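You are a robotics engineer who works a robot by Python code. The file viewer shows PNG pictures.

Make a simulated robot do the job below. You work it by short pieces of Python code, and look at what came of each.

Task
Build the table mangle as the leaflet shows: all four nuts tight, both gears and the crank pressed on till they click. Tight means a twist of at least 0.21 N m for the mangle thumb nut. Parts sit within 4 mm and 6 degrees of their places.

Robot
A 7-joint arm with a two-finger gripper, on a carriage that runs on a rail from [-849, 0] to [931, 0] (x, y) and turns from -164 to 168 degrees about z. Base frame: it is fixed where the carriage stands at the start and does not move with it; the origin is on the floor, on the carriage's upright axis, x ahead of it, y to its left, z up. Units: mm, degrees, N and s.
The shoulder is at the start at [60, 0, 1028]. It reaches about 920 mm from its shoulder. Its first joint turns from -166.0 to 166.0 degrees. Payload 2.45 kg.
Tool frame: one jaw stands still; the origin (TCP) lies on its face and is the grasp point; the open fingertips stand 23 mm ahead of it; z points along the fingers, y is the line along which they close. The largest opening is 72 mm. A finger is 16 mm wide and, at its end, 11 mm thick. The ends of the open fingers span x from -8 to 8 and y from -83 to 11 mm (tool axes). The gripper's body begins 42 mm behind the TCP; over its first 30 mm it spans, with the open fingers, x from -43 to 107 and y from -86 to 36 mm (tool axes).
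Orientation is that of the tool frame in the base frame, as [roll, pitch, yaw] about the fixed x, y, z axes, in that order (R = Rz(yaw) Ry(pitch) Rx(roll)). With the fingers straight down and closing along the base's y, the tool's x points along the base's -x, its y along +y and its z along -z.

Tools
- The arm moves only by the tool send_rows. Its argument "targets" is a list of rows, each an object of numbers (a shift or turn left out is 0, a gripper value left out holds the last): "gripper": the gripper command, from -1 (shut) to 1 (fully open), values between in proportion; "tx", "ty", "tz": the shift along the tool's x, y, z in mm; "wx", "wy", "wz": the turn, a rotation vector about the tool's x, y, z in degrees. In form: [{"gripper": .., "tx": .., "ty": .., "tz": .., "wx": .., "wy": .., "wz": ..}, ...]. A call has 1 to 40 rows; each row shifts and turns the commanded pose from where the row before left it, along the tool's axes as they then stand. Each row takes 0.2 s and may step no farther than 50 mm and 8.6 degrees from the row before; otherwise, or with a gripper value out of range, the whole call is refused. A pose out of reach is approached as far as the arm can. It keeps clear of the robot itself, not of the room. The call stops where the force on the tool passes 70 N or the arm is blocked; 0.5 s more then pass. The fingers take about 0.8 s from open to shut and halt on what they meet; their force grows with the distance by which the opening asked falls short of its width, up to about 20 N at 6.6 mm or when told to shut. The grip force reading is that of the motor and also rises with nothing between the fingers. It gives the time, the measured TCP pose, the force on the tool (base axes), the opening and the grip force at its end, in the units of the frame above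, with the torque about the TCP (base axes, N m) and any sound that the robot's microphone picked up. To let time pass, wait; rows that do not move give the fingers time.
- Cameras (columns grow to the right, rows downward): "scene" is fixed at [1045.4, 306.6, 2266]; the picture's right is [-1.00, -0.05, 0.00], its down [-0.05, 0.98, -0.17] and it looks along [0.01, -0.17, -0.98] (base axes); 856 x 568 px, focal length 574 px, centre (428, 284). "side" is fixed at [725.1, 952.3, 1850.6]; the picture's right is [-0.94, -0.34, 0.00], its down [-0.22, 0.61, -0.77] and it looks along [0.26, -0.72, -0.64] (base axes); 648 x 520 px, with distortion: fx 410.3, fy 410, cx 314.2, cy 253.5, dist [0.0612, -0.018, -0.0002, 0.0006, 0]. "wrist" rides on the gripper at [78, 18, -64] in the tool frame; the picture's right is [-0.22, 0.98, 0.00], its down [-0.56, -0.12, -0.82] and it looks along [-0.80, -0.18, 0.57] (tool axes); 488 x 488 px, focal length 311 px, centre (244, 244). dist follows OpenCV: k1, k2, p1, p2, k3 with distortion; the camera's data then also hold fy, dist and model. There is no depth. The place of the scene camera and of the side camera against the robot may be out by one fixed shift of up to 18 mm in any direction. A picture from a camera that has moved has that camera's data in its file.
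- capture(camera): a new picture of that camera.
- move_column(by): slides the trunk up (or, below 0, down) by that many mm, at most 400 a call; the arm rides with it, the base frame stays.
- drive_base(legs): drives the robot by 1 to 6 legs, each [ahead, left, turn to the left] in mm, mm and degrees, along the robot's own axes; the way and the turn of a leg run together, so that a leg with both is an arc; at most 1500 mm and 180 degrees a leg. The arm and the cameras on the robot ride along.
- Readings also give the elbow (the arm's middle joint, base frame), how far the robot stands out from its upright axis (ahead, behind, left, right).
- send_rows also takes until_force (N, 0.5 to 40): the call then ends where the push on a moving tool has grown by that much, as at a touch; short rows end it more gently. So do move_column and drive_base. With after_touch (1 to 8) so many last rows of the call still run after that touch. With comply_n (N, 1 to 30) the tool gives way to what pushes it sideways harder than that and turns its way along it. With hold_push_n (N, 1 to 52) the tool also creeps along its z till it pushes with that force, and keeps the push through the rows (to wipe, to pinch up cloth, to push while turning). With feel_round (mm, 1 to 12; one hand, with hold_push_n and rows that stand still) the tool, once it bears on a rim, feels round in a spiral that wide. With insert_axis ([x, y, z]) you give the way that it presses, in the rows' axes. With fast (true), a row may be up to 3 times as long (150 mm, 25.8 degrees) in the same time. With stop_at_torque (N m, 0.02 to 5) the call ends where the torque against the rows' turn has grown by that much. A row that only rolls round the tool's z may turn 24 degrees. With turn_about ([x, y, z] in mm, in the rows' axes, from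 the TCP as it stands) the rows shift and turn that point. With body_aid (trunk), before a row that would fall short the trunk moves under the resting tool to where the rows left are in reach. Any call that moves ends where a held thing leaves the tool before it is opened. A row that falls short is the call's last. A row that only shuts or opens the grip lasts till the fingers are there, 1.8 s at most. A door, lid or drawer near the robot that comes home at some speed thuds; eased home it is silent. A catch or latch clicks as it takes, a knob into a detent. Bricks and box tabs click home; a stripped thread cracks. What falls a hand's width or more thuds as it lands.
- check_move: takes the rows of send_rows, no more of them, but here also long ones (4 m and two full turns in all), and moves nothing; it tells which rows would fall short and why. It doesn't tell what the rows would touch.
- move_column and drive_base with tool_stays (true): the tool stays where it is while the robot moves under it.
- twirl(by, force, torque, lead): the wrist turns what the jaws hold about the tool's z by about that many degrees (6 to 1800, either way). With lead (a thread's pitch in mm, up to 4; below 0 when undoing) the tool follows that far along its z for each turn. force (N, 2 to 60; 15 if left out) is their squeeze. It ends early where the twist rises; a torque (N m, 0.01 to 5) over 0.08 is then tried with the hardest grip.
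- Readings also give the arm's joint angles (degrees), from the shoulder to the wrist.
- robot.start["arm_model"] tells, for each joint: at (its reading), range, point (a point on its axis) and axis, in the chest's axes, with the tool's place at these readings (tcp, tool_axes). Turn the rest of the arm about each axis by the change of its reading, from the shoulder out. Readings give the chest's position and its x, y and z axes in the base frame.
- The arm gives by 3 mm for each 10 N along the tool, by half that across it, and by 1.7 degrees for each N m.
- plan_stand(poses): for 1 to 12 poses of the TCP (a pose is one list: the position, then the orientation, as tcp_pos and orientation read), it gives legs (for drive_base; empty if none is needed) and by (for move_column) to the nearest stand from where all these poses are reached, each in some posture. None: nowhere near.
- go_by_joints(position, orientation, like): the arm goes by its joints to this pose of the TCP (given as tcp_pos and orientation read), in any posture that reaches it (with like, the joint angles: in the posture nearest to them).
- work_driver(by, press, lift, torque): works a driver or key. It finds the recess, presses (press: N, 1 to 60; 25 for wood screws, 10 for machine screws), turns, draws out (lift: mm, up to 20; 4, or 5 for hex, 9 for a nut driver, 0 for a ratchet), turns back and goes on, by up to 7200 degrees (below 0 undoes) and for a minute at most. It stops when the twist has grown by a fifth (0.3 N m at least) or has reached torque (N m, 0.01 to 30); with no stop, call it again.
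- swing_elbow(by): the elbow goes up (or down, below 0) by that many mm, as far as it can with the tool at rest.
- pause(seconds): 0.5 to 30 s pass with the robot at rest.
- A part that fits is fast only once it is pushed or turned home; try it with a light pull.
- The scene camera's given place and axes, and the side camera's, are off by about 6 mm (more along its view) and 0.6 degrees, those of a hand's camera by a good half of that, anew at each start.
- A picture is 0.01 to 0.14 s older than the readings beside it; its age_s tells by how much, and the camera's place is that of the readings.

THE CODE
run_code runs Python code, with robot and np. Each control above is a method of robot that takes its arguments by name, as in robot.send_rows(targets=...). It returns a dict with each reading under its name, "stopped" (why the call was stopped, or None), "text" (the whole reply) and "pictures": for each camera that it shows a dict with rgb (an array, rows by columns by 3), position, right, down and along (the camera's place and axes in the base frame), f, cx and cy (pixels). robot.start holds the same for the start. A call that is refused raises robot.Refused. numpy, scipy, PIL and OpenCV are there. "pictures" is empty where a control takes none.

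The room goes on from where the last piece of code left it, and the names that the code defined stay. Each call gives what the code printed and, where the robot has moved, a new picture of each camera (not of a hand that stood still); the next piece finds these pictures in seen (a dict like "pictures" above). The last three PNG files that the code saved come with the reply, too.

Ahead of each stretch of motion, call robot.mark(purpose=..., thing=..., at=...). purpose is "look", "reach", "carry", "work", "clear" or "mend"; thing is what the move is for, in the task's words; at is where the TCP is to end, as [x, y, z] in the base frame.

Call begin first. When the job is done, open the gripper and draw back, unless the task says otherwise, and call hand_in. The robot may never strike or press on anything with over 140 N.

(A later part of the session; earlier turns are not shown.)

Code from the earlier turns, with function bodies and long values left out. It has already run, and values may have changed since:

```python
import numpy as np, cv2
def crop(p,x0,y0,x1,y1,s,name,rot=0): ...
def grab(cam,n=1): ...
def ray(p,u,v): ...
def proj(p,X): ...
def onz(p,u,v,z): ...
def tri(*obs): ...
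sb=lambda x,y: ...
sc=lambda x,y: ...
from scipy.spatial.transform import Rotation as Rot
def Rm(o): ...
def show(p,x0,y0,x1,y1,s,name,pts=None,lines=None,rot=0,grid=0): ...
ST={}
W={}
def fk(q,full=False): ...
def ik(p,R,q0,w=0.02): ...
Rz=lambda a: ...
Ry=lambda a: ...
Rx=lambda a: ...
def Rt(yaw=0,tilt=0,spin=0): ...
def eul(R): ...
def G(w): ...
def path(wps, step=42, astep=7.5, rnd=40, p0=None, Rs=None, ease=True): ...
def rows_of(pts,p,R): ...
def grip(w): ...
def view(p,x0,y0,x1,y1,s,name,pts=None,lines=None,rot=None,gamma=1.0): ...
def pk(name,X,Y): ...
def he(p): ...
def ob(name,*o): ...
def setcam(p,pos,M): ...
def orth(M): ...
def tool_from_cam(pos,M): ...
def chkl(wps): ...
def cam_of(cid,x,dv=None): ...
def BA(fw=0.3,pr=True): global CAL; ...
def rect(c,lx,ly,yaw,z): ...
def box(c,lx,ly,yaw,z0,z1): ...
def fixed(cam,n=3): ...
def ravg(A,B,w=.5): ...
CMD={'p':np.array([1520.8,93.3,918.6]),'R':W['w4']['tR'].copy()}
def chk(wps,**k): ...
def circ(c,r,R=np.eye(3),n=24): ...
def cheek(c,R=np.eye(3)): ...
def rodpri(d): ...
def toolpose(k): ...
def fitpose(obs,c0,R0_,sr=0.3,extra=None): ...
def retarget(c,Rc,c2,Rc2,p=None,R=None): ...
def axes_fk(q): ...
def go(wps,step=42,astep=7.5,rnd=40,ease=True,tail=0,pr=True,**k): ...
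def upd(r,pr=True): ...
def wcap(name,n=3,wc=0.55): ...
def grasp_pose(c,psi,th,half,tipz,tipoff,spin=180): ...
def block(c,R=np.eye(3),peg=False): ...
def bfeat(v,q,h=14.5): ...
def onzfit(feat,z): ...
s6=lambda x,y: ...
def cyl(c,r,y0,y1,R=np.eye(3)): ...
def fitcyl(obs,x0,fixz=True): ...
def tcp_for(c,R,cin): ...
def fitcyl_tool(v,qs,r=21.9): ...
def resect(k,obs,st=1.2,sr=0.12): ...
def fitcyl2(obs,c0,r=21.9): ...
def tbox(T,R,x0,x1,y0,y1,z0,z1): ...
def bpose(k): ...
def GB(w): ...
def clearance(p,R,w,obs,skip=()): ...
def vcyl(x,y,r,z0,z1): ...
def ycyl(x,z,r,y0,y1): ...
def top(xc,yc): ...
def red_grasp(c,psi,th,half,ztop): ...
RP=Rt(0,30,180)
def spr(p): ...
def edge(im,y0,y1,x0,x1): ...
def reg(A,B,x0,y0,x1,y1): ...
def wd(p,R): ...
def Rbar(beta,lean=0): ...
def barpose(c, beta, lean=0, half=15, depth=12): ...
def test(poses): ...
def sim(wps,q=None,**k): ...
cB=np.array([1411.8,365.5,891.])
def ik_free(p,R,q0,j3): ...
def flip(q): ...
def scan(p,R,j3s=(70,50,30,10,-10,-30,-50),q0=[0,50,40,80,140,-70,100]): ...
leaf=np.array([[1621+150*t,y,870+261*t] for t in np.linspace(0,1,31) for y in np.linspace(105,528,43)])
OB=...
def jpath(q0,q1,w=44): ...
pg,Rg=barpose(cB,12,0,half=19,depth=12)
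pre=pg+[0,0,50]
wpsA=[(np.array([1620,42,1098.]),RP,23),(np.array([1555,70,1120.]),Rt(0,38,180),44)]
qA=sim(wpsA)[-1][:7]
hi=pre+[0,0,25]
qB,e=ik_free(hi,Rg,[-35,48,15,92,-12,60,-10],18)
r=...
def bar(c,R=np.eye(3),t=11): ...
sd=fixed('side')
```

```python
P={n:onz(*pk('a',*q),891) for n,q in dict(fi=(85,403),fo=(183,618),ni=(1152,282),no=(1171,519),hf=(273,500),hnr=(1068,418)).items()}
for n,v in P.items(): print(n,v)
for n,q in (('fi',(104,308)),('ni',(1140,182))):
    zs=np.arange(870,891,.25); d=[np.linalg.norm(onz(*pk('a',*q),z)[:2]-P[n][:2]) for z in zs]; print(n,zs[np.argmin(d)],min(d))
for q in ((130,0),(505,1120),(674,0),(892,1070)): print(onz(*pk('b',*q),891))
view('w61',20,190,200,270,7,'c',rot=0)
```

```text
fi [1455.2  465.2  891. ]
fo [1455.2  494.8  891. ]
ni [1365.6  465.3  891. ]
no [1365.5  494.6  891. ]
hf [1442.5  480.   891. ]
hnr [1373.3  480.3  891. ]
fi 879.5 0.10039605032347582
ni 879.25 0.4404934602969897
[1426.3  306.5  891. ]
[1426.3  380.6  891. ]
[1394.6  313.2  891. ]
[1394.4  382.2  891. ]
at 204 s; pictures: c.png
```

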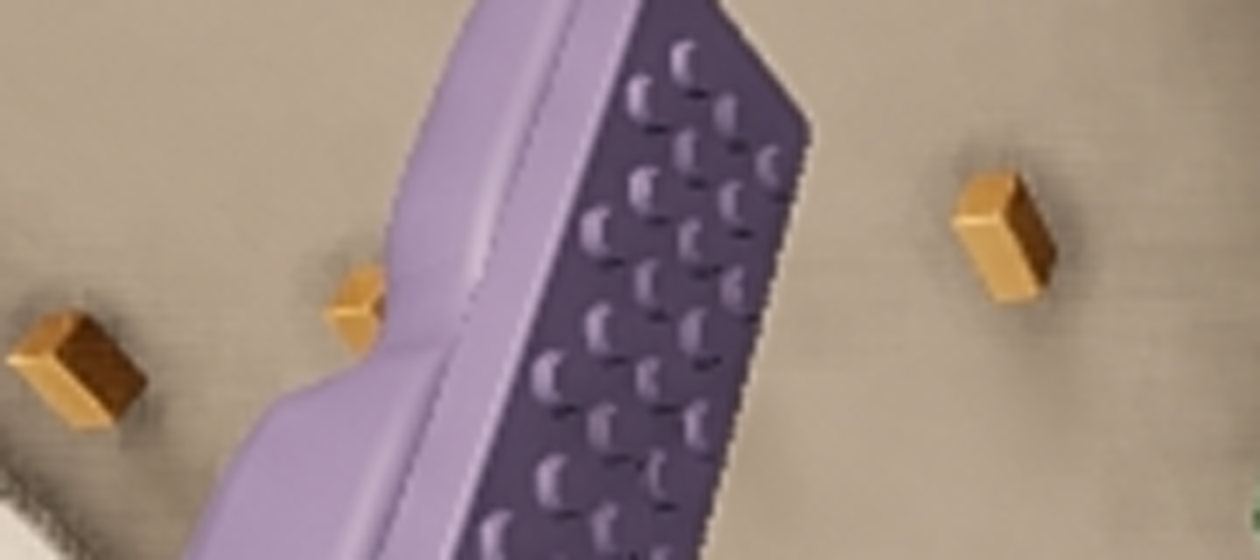

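```python
cB=np.array([1410.4,364.6,891.])
tip=cB+[-19.3,-1.5,-12.8]; pg=tip-23*Rg[:,2]; print(pg)
r=go([(pg+[0,0,22],Rg)],step=30)
r=go([(pg,Rg)],step=14,until_force=5); print(r['stopped'])
if not r['stopped']:
    r=go([(pg-2.8*Rg[:,1],Rg)],ease=False)
    grip(0)
p=wcap('w62')
def bar(c,R=np.eye(3),zs=(0,-12)):
    prof=[(-45,-130.6),(45,-130.6),(45,-100.6),(16,-100.6),(16,100.6),(45,100.6),(45,130.6),(-45,130.6),(-45,100.6),(-16,100.6),(-16,-100.6),(-45,-100.6),(-45,-130.6)]
    L=[[(x,y,z) for x,y in prof] for z in zs]+[circ((x,y,0),5) for x in(-32,32) for y in(-115.6,115.6)]
    return [[np.array(c)+R@np.array(q) for q in l] for l in L]
view('w62',0,0,488,400,2,'a',lines=bar(cB),rot=0)
view('w62',160,290,360,370,6,'b',lines=bar(cB),rot=0,gamma=0.7)
```

```text
[1391.1  367.9  900.7]
t 204.7 p [1391.3, 366.6, 923.5] o [180.0, -12.2, -89.9] F [0.5, 0.1, -0.5] T [0.02, -0.02, -0.04] w 46.0 gf 0.1 q [-35.7, 52.5, 15.7, 90.2, -43.3, 59.5, -40.2] []
  cmd [1391.1  367.9  922.7] reading-cmd [0.2, -1.28, 0.8] [-0.2, -0.0, 0.1]
t 206.0 p [1390.7, 367.5, 900.9] o [180.0, -12.2, -90.0] F [0.5, 1.1, -0.3] T [0.0, 0.02, -0.03] w 46.0 gf 0.2 q [-36.1, 54.7, 15.2, 90.2, -43.4, 57.0, -38.5] []
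  cmd [1391.1  367.9  900.7] reading-cmd [-0.4, -0.38, 0.2] [-0.2, 0.0, -0.0]
None
t 206.5 p [1393.5, 367.7, 901.9] o [180.0, -12.2, -90.0] F [0.4, -0.9, 0.0] T [0.02, -0.02, -0.02] w 46.0 gf 0.0 q [-35.9, 54.9, 15.2, 89.7, -43.5, 57.3, -38.9] []
  cmd [1393.9  367.9  900.7] reading-cmd [-0.4, -0.18, 1.2] [-0.2, 0.0, -0.0]
t 207.3 p [1393.6, 367.6, 902.0] o [-179.9, -12.2, -90.0] F [-0.5, -0.1, 1.3] T [0.03, -0.06, 0.04] w 31.5 gf 19.7 q [-35.9, 54.9, 15.1, 89.7, -43.5, 57.3, -38.9] ['mean force: [0.35, -0.13, 0.23]']
w62 cam-cmd [0.49, 0.18, 1.1] read-cmd [-0.3, -0.28, 1.3]
at 207 s; pictures: scene, wrist, side, a.png, b.png
```

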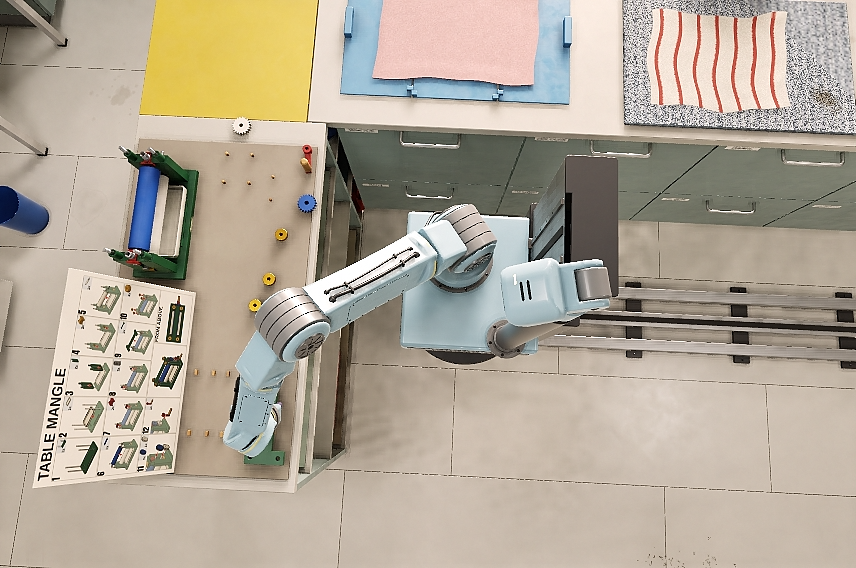

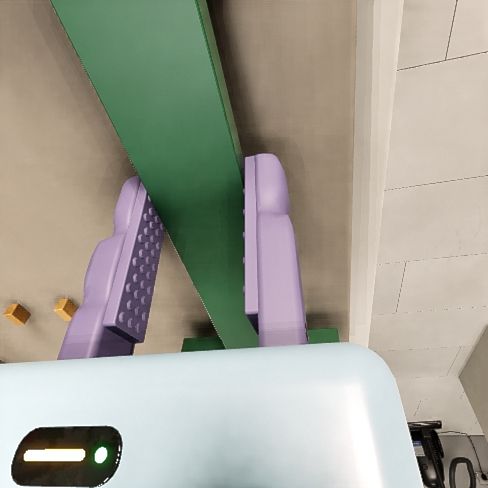

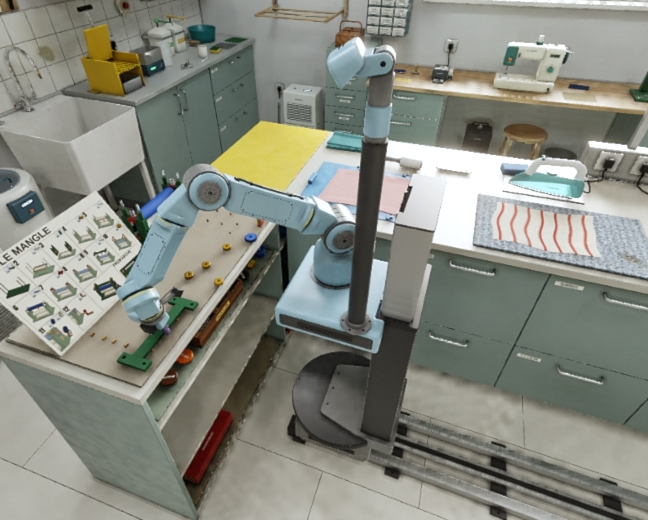

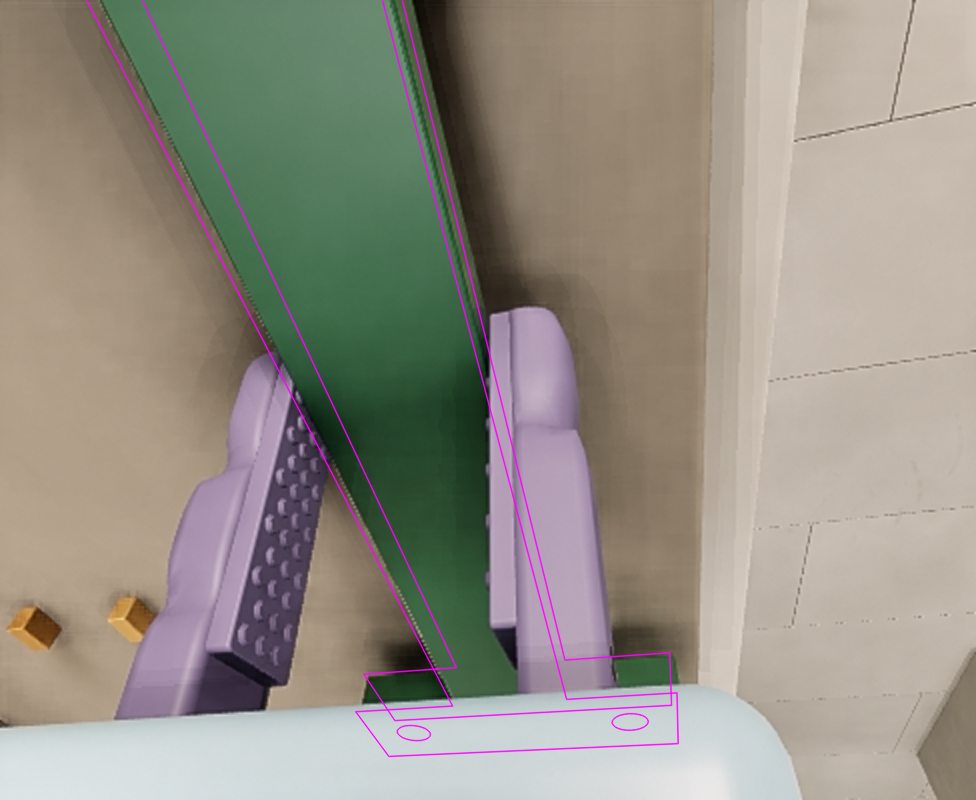

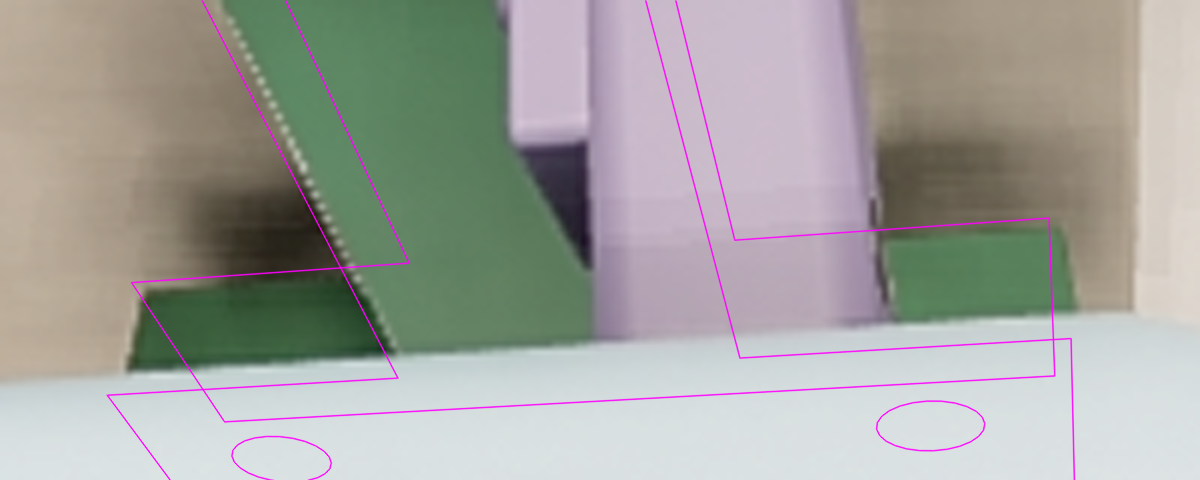

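```python
E=[onz(*pk('a',101,0),891),onz(*pk('b',395,350),891),onz(*pk('b',146,292),879.4),onz(*pk('b',1061,226),879.4),onz(*pk('a',397,0),891)]
for e in E: print(e)
p=W['w62']
cBh=np.array([1409.4,365.1,891.]); bin_=p['tR'].T@(cBh-p['tp']); print(bin_, p['tp'], eul(p['tR']))
RBAR=CMD['R'].copy()
def barat(c,lean=0,yaw=0.1): 
    R=Rz(yaw)@Ry(-lean)@RBAR; return np.array(c,float)-R@bin_,R
XC,YC=1711.0,-64.6
wps=[(CMD['p']+[0,0,45],RBAR),barat([1560,80,1085],1),barat([1655,-55,1112],3),barat([XC-3,YC,1106],4),barat([XC,YC,1091],3)]
Q=sim(wps,rnd=30); print(np.round(Q)[::2]); chk(wps,rnd=30)
for pp,RR,w in path(wps,p0=CMD['p'],Rs=CMD['R'],rnd=30,step=25)[0][-14:]:
    c=pp+RR@bin_; print(np.round(c),wd(pp,RR))
```

```text
[1424.8  305.5  891. ]
[1425.3  460.   891. ]
[1454.2  466.5  879.4]
[1364.4  466.   879.4]
[1392.8  312.4  891. ]
[  0.5 -15.5  10.6] [1393.9  367.8  901.2] [-179.91301051738486, -12.128948168192041, -90.04986103710716]
[[ -35.   53.   16.   90.  -43.   59.  -40.    0.]
 [ -30.   47.   16.   93.  -43.   62.  -47.    0.]
 [ -23.   43.   16.   95.  -43.   63.  -54.    0.]
 [ -16.   39.   16.   94.  -43.   65.  -63.    0.]
 [  -9.   37.   15.   91.  -43.   69.  -74.    0.]
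 [  -3.   37.   14.   85.  -44.   74.  -84.    0.]
 [   2.   41.   13.   76.  -45.   77.  -94.    0.]
 [   6.   46.   12.   62.  -46.   84. -105.    0.]
 [   4.   59.   10.   38.  -50.   97. -116.    0.]]
18 every row is in reach
[1538.  122. 1063.] 574.5
[1548.  103. 1073.] 581.2
[1559.   83. 1082.] 589.3
[1571.   64. 1088.] 598.1
[1585.   44. 1092.] 608.2
[1599.   25. 1096.] 619.0
[1612.    6. 1100.] 630.5
[1626.  -14. 1104.] 642.6
[1640.  -33. 1108.] 655.4
[1655.  -50. 1110.] 670.2
[1676.  -59. 1110.] 688.4
[1699.  -63. 1107.] 709.0
[1710.  -65. 1098.] 718.0
[1711.  -65. 1091.] 719.2
at 207 s; pictures: scene, wrist, side
```

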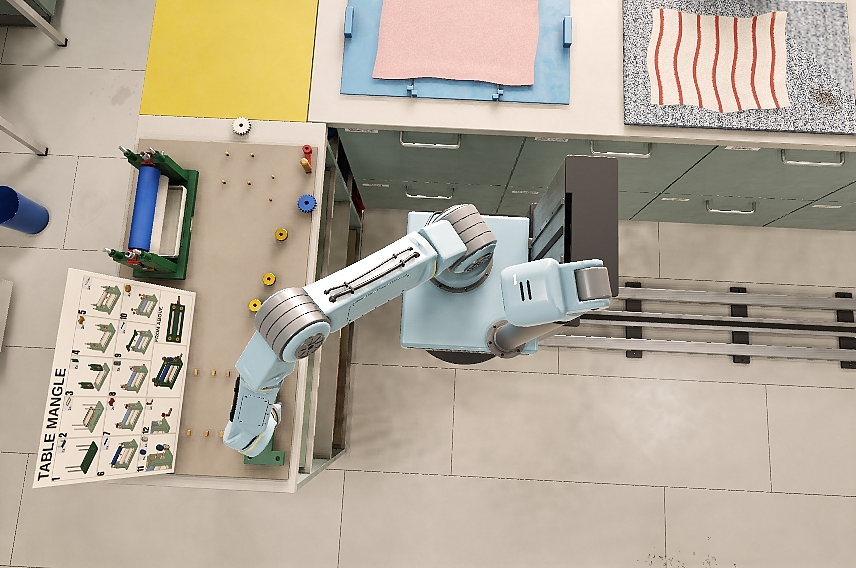

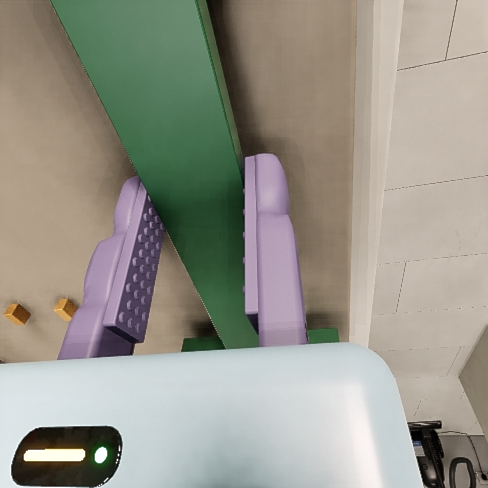

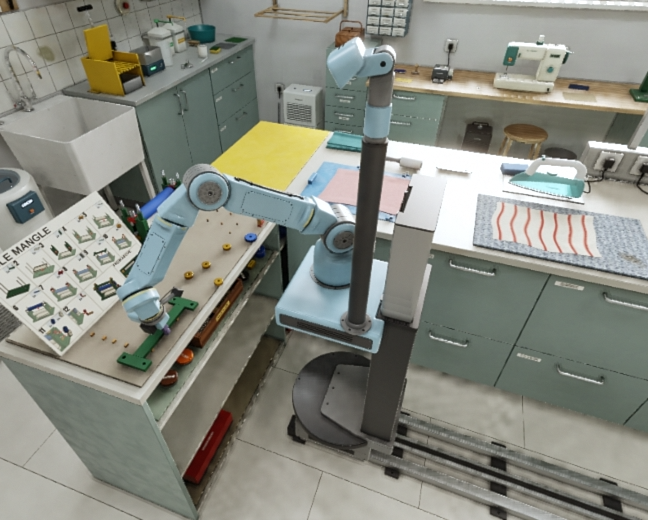

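```python
cBh=np.array([1409.0,365.1,891.]); bin_=p['tR'].T@(cBh-p['tp'])
robot.mark(purpose='carry',thing='top bar',at=[float(v) for v in barat([XC,YC,1048])[0]])
wps=[(CMD['p']+[0,0,45],RBAR),barat([1540,100,1075],1),barat([1615,-40,1108],3,0.25)]
r=go(wps,rnd=35,step=38)
p=wcap('w63')
def barnow(p): return p['tp']+p['tR']@bin_, p['tR']@W['w62']['tR'].T@Rz(-0.18)
view('w63',0,0,488,400,2,'a',lines=bar(*barnow(p)),rot=0)
view('w63',160,290,360,370,6,'b',lines=bar(*barnow(p)),rot=0,gamma=0.7)
sd=fixed('side'); view(sd,90,130,250,270,7,'c',lines=bar(*barnow(p)),gamma=0.8)
```

```text
t 211.1 p [1599.4, -36.8, 1117.7] o [-177.2, -11.9, -90.6] F [0.6, 0.4, -5.4] T [0.03, 0.1, -0.02] w 31.5 gf 20.0 q [6.5, 40.5, 12.3, 74.2, -43.8, 77.0, -99.8] []
  cmd [1599.4  -37.4 1117.5] reading-cmd [-0.01, 0.55, 0.23] [0.09, 0.26, -0.27]
w63 cam-cmd [0.93, -0.78, 2.33] read-cmd [-0.01, 0.55, 0.23]
at 211 s; pictures: scene, wrist, side, a.png, b.png, c.png
```

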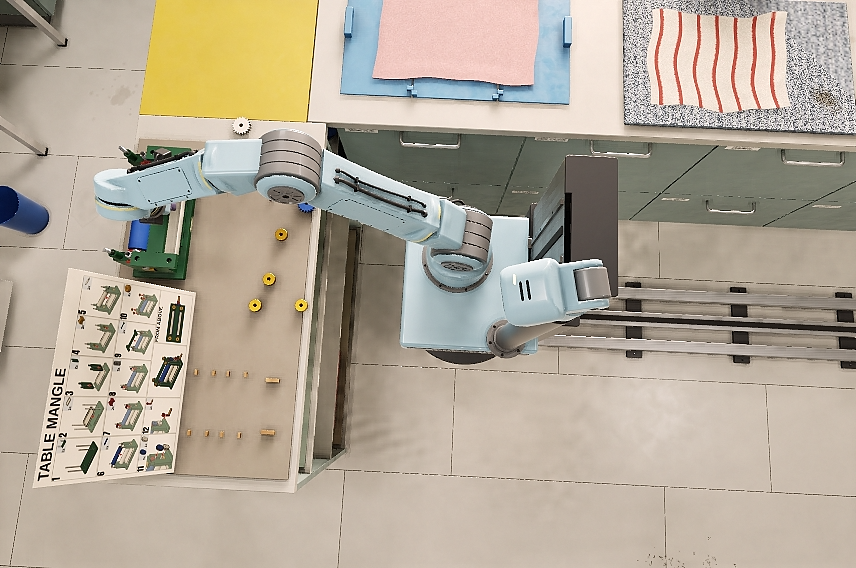

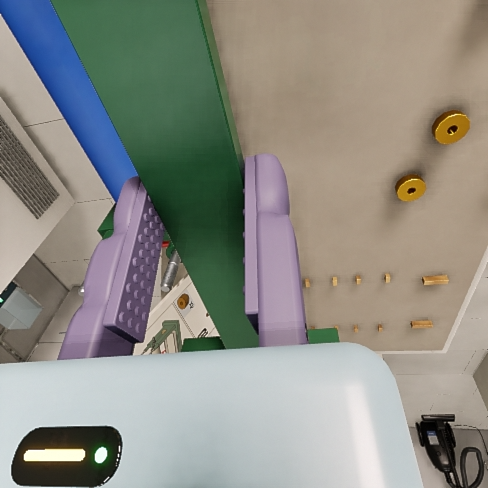

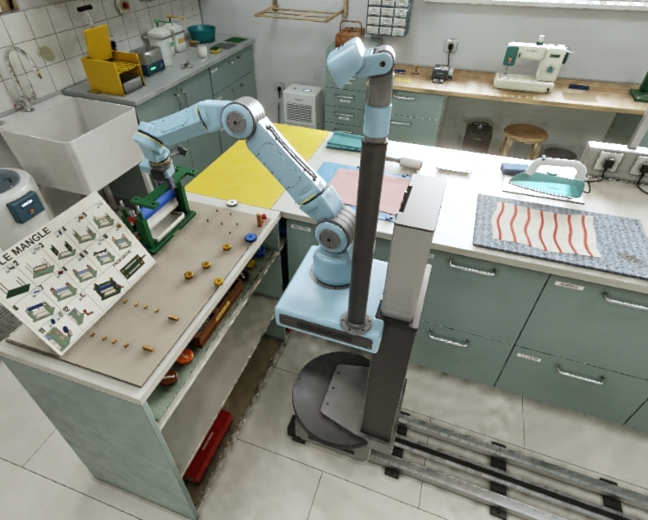

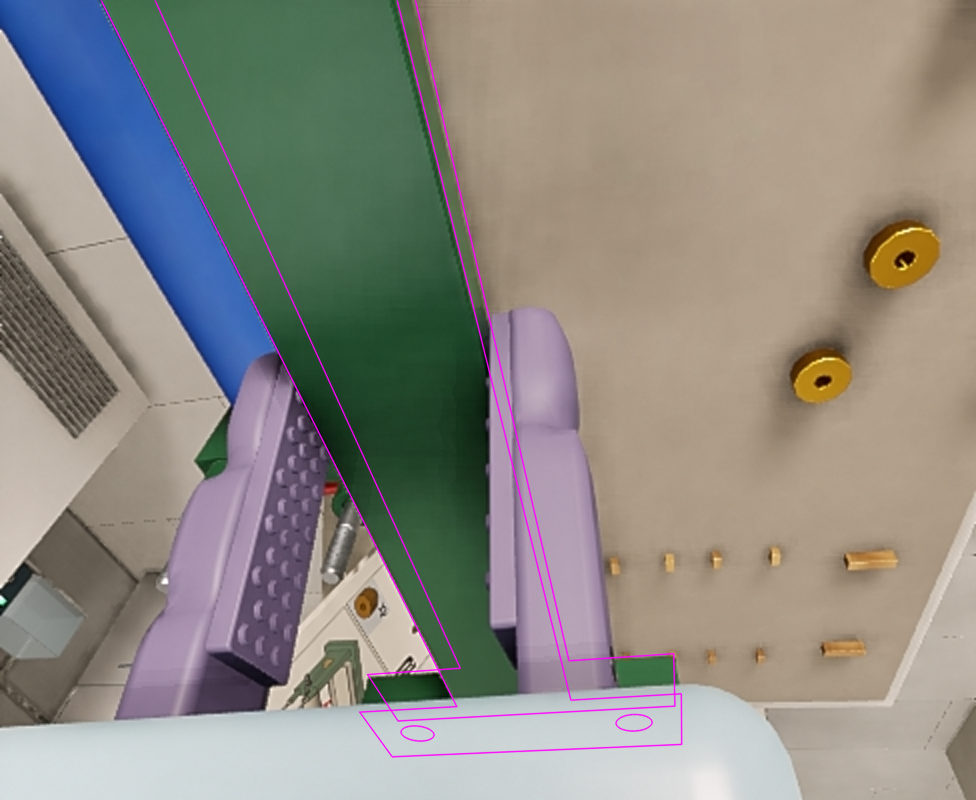

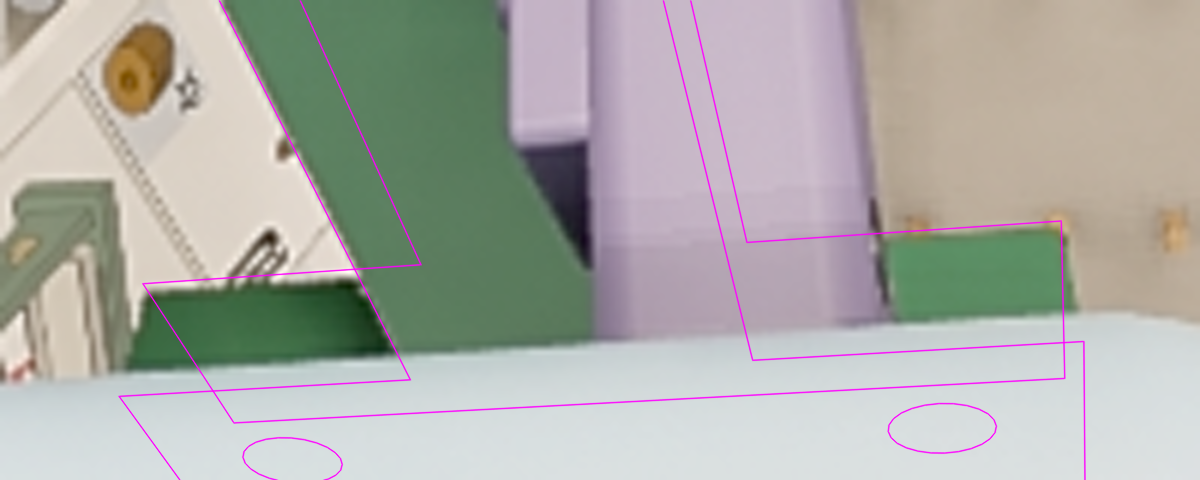

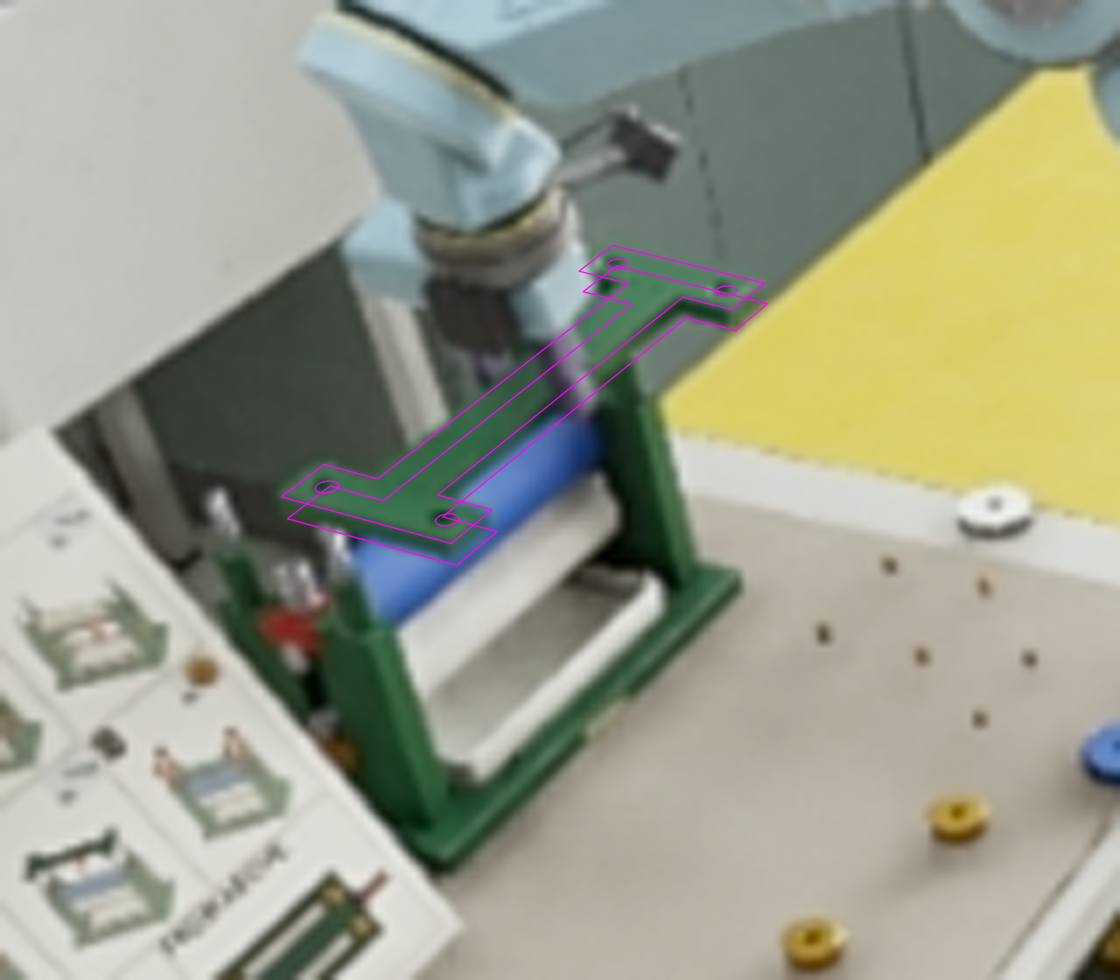

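```python
wps=[barat([1675,-60,1110],3.5,0.3),barat([XC-2,YC,1104],3.5,0.3),barat([XC,YC,1091],3,0.3)]
r=go(wps,rnd=15,step=28)
p=wcap('w64')
RODS=[(1679.1,-180.3),(1743.2,-180.2),(1678.7,51.0),(1742.9,51.1)]
def frame():
    L=cheek([1710.8,51.0,886.5])+cheek([1711.2,-180.4,886.5])+[circ((x,y,1070),3) for x,y in RODS]
    L+=[[np.array([1711.3+sx*62,-64.8+sy*140,886.5]) for sx,sy in ((-1,-1),(1,-1),(1,1),(-1,1),(-1,-1))]]
    return L
view('w64',0,0,488,400,2,'a',lines=frame(),rot=0)
view('w64',140,200,360,370,6,'b',lines=frame()+bar(*barnow(p)),rot=0,gamma=0.7)
sd=fixed('side'); view(sd,100,150,200,230,12,'c',gamma=0.8)
```

```text
t 212.8 p [1694.2, -61.3, 1100.7] o [-176.9, -12.2, -90.2] F [0.4, -0.4, -6.1] T [0.02, 0.09, 0.0] w 31.5 gf 19.9 q [4.0, 59.9, 8.6, 37.2, -49.2, 96.4, -116.6] []
  cmd [1695.4  -62.  1100.5] reading-cmd [-1.21, 0.66, 0.23] [-0.22, -0.03, 0.14]
w64 cam-cmd [0.21, 0.88, 1.39] read-cmd [-1.21, 0.66, 0.23]
at 213 s; pictures: scene, wrist, side, a.png, b.png, c.png
```

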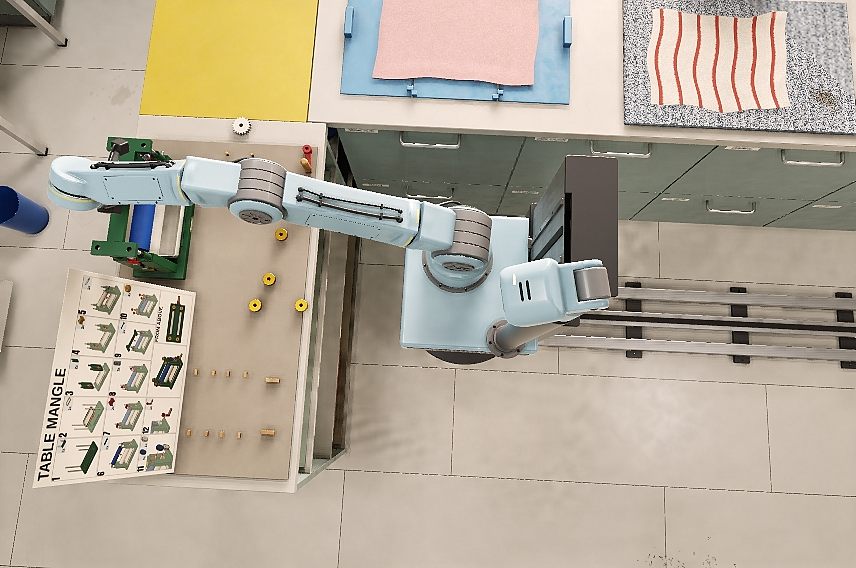

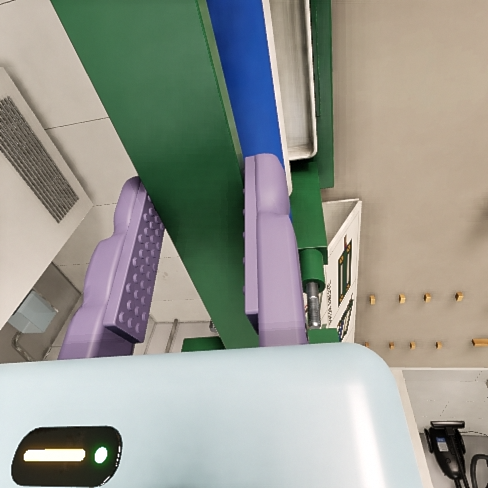

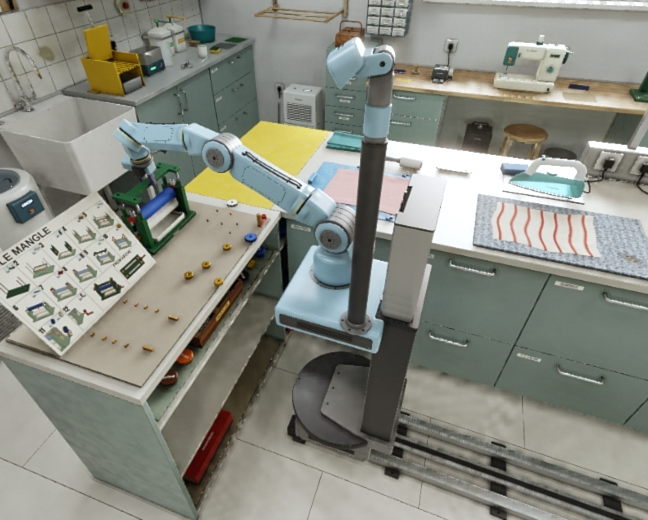

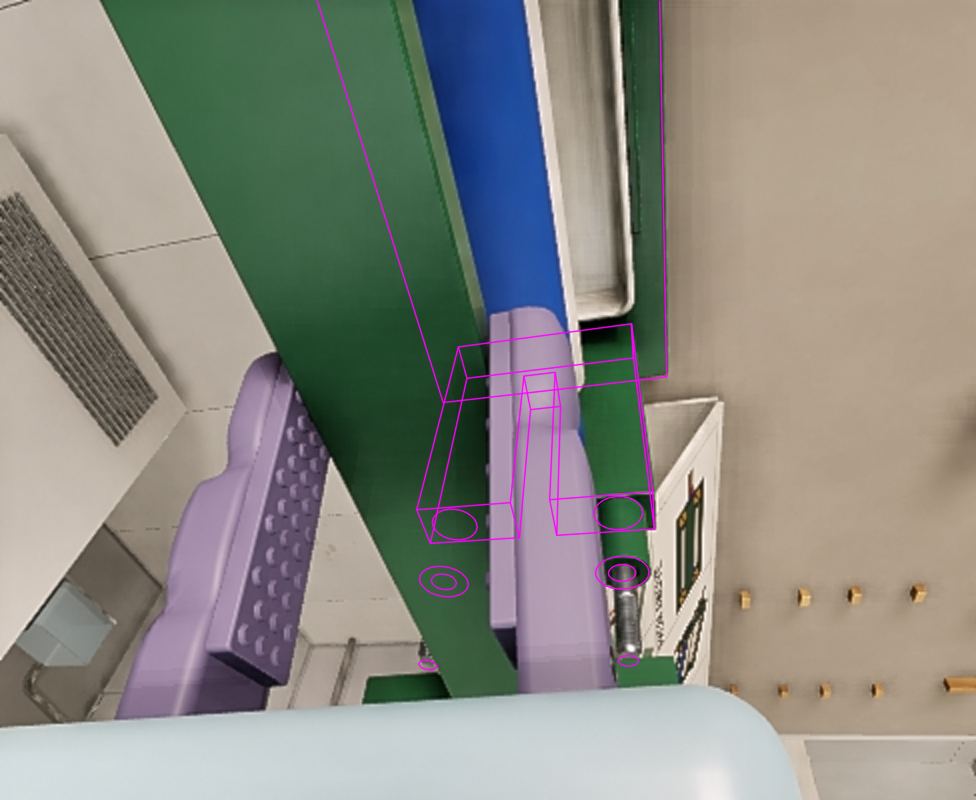

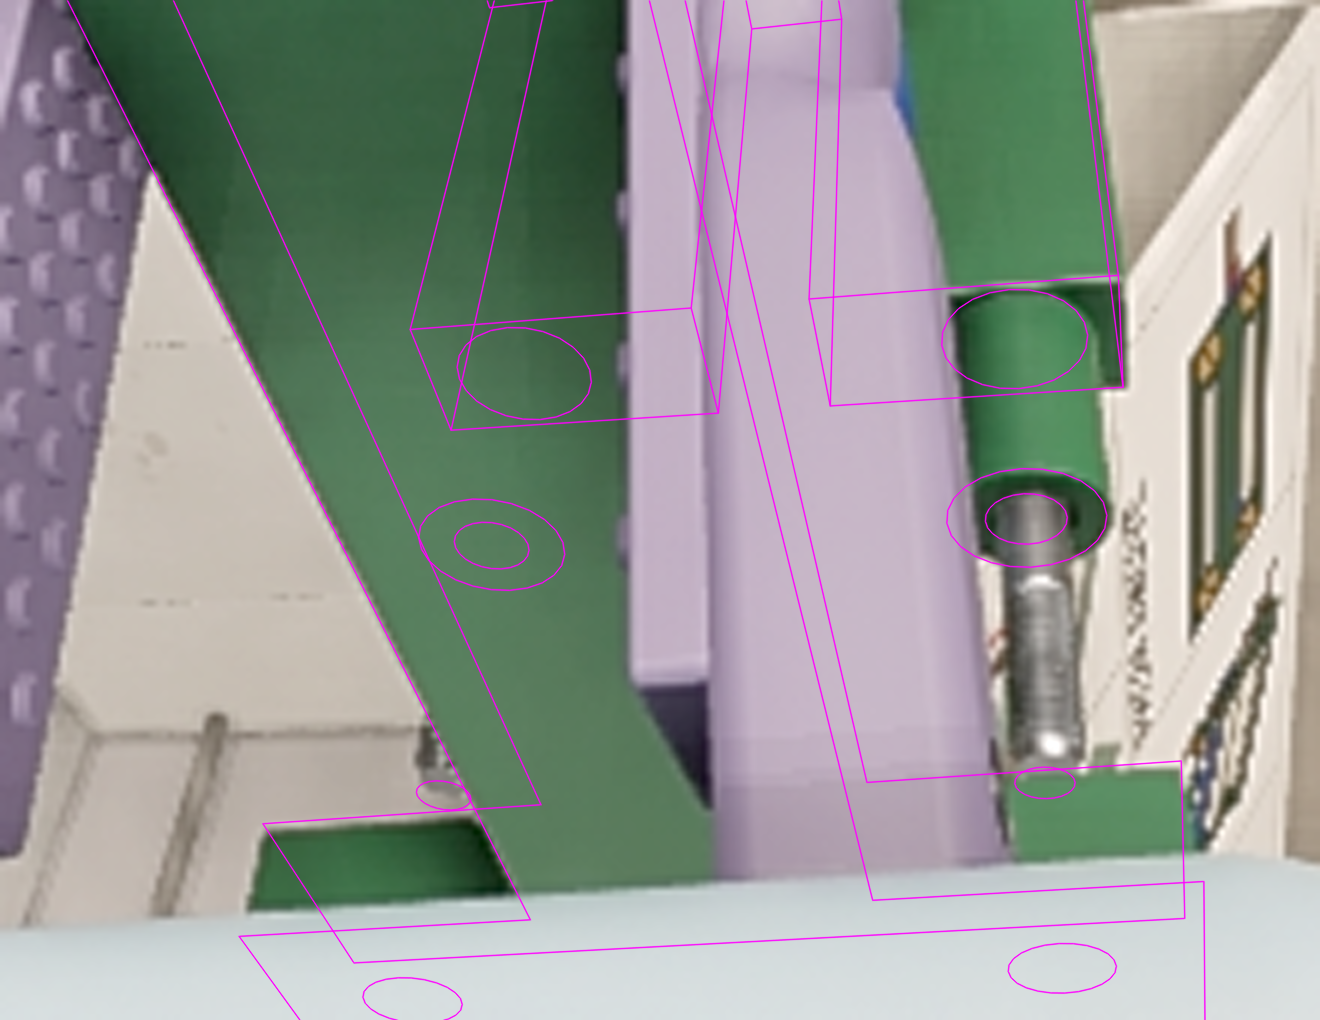

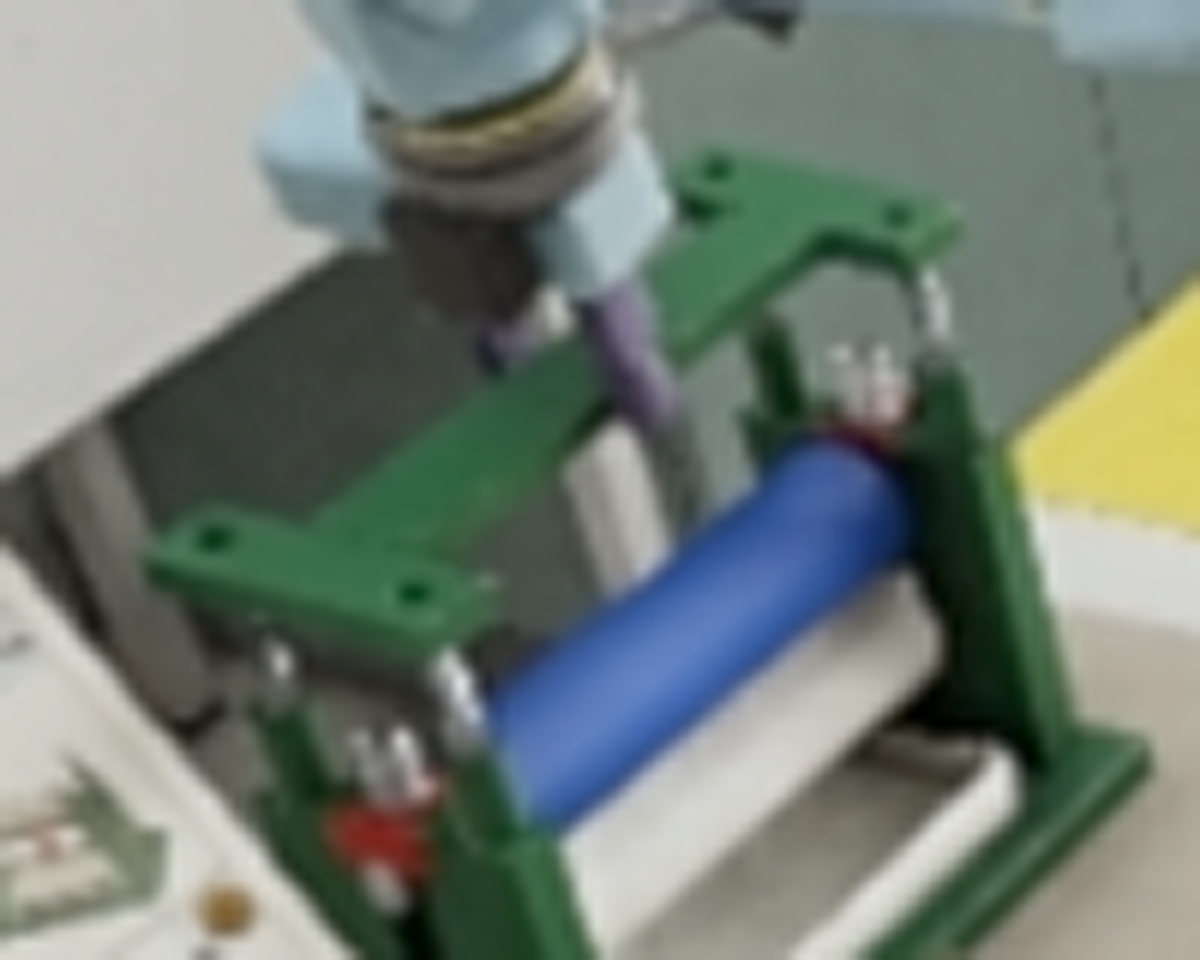

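```python
c,Rb=barnow(p); H=[c+Rb@[sx*32,sy*115.6,0] for sy in(-1,1) for sx in(-1,1)]; print(np.round(c,1),np.round(eul(Rb),2)); print(np.round(H,1))
Hb=[c+Rb@[sx*32,sy*115.6,-12] for sy in(-1,1) for sx in(-1,1)]; print(np.round(np.array(Hb)[:,:2]-RODS,1))
sc=fixed('scene')
view(sc,85,230,150,270,18,'a',pts=H,gamma=0.8)
view(sc,100,130,165,170,18,'b',pts=H,gamma=0.8)
view(sd,105,155,190,215,14,'c',pts=H+[np.array([x,y,1069]) for x,y in RODS],gamma=0.8)
```

```text
[1710.8  -64.3 1091.4] [-0.1 -2.9  0.3]
[[1679.3 -180.  1089.9]
 [1743.2 -179.7 1093.1]
 [1678.3   51.2 1089.6]
 [1742.2   51.5 1092.8]]
[[ 0.8  0.3]
 [ 0.6  0.5]
 [ 0.2  0.2]
 [-0.1  0.4]]
at 213 s; pictures: a.png, b.png, c.png
```

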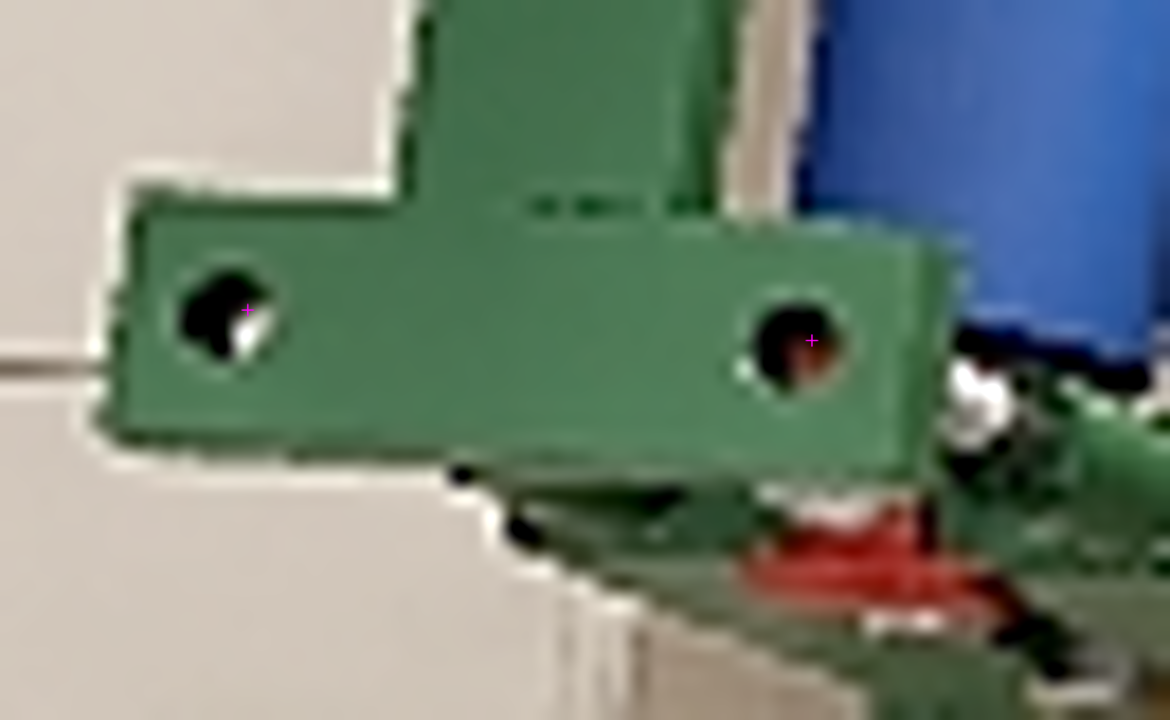

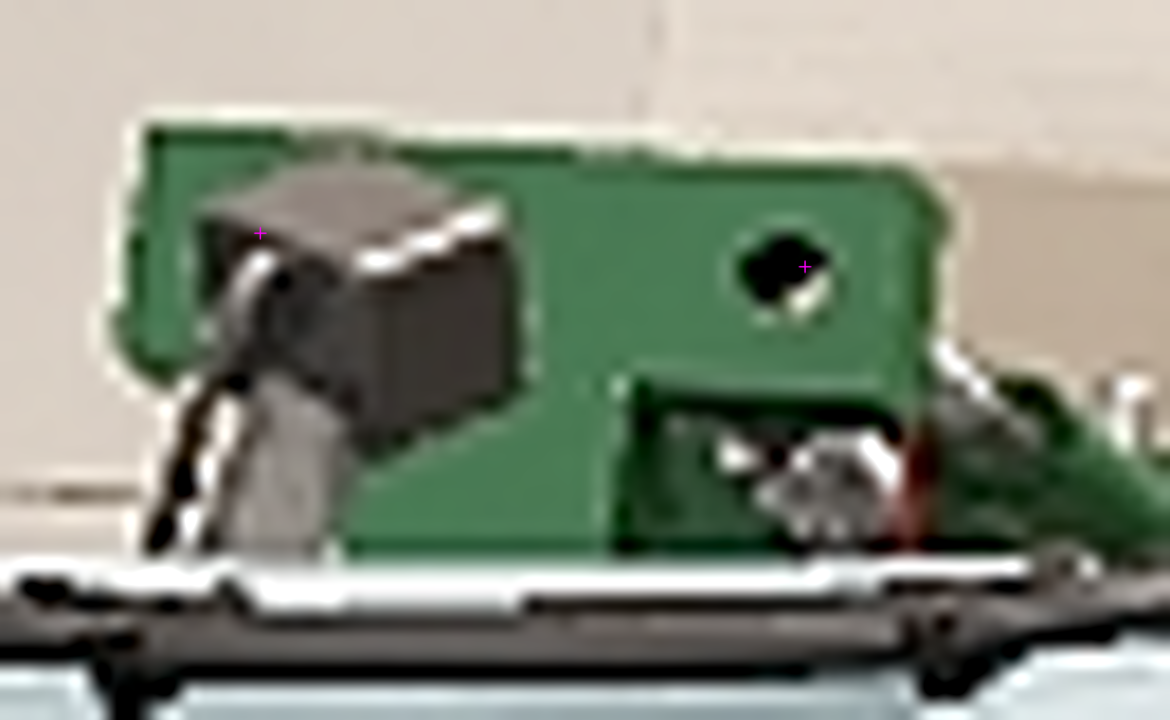

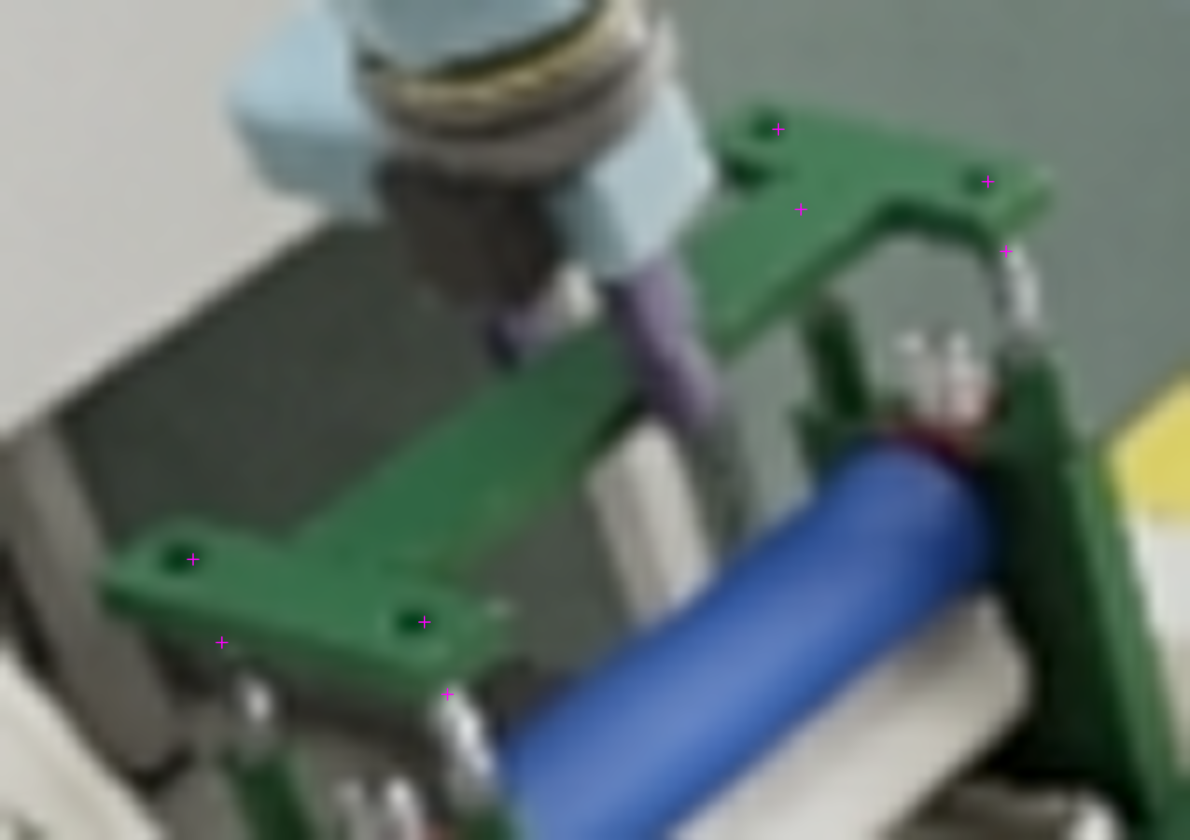

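```python
sc0=dict(sc); sc0['rgb']=robot.start['pictures']['scene']['rgb']
sd0=dict(sd); sd0['rgb']=robot.start['pictures']['side']['rgb']
RL=[circ((x,y,z),r_) for x,y in RODS for z,r_ in((1069,3),(1047,4))]
view(sc0,90,235,155,270,18,'a',lines=RL,gamma=1.3)
view(sc0,105,138,170,170,18,'b',lines=RL,gamma=1.3)
view(sd0,105,160,190,220,14,'c',lines=RL,gamma=1.0)
```

```text
at 213 s; pictures: a.png, b.png, c.png
```

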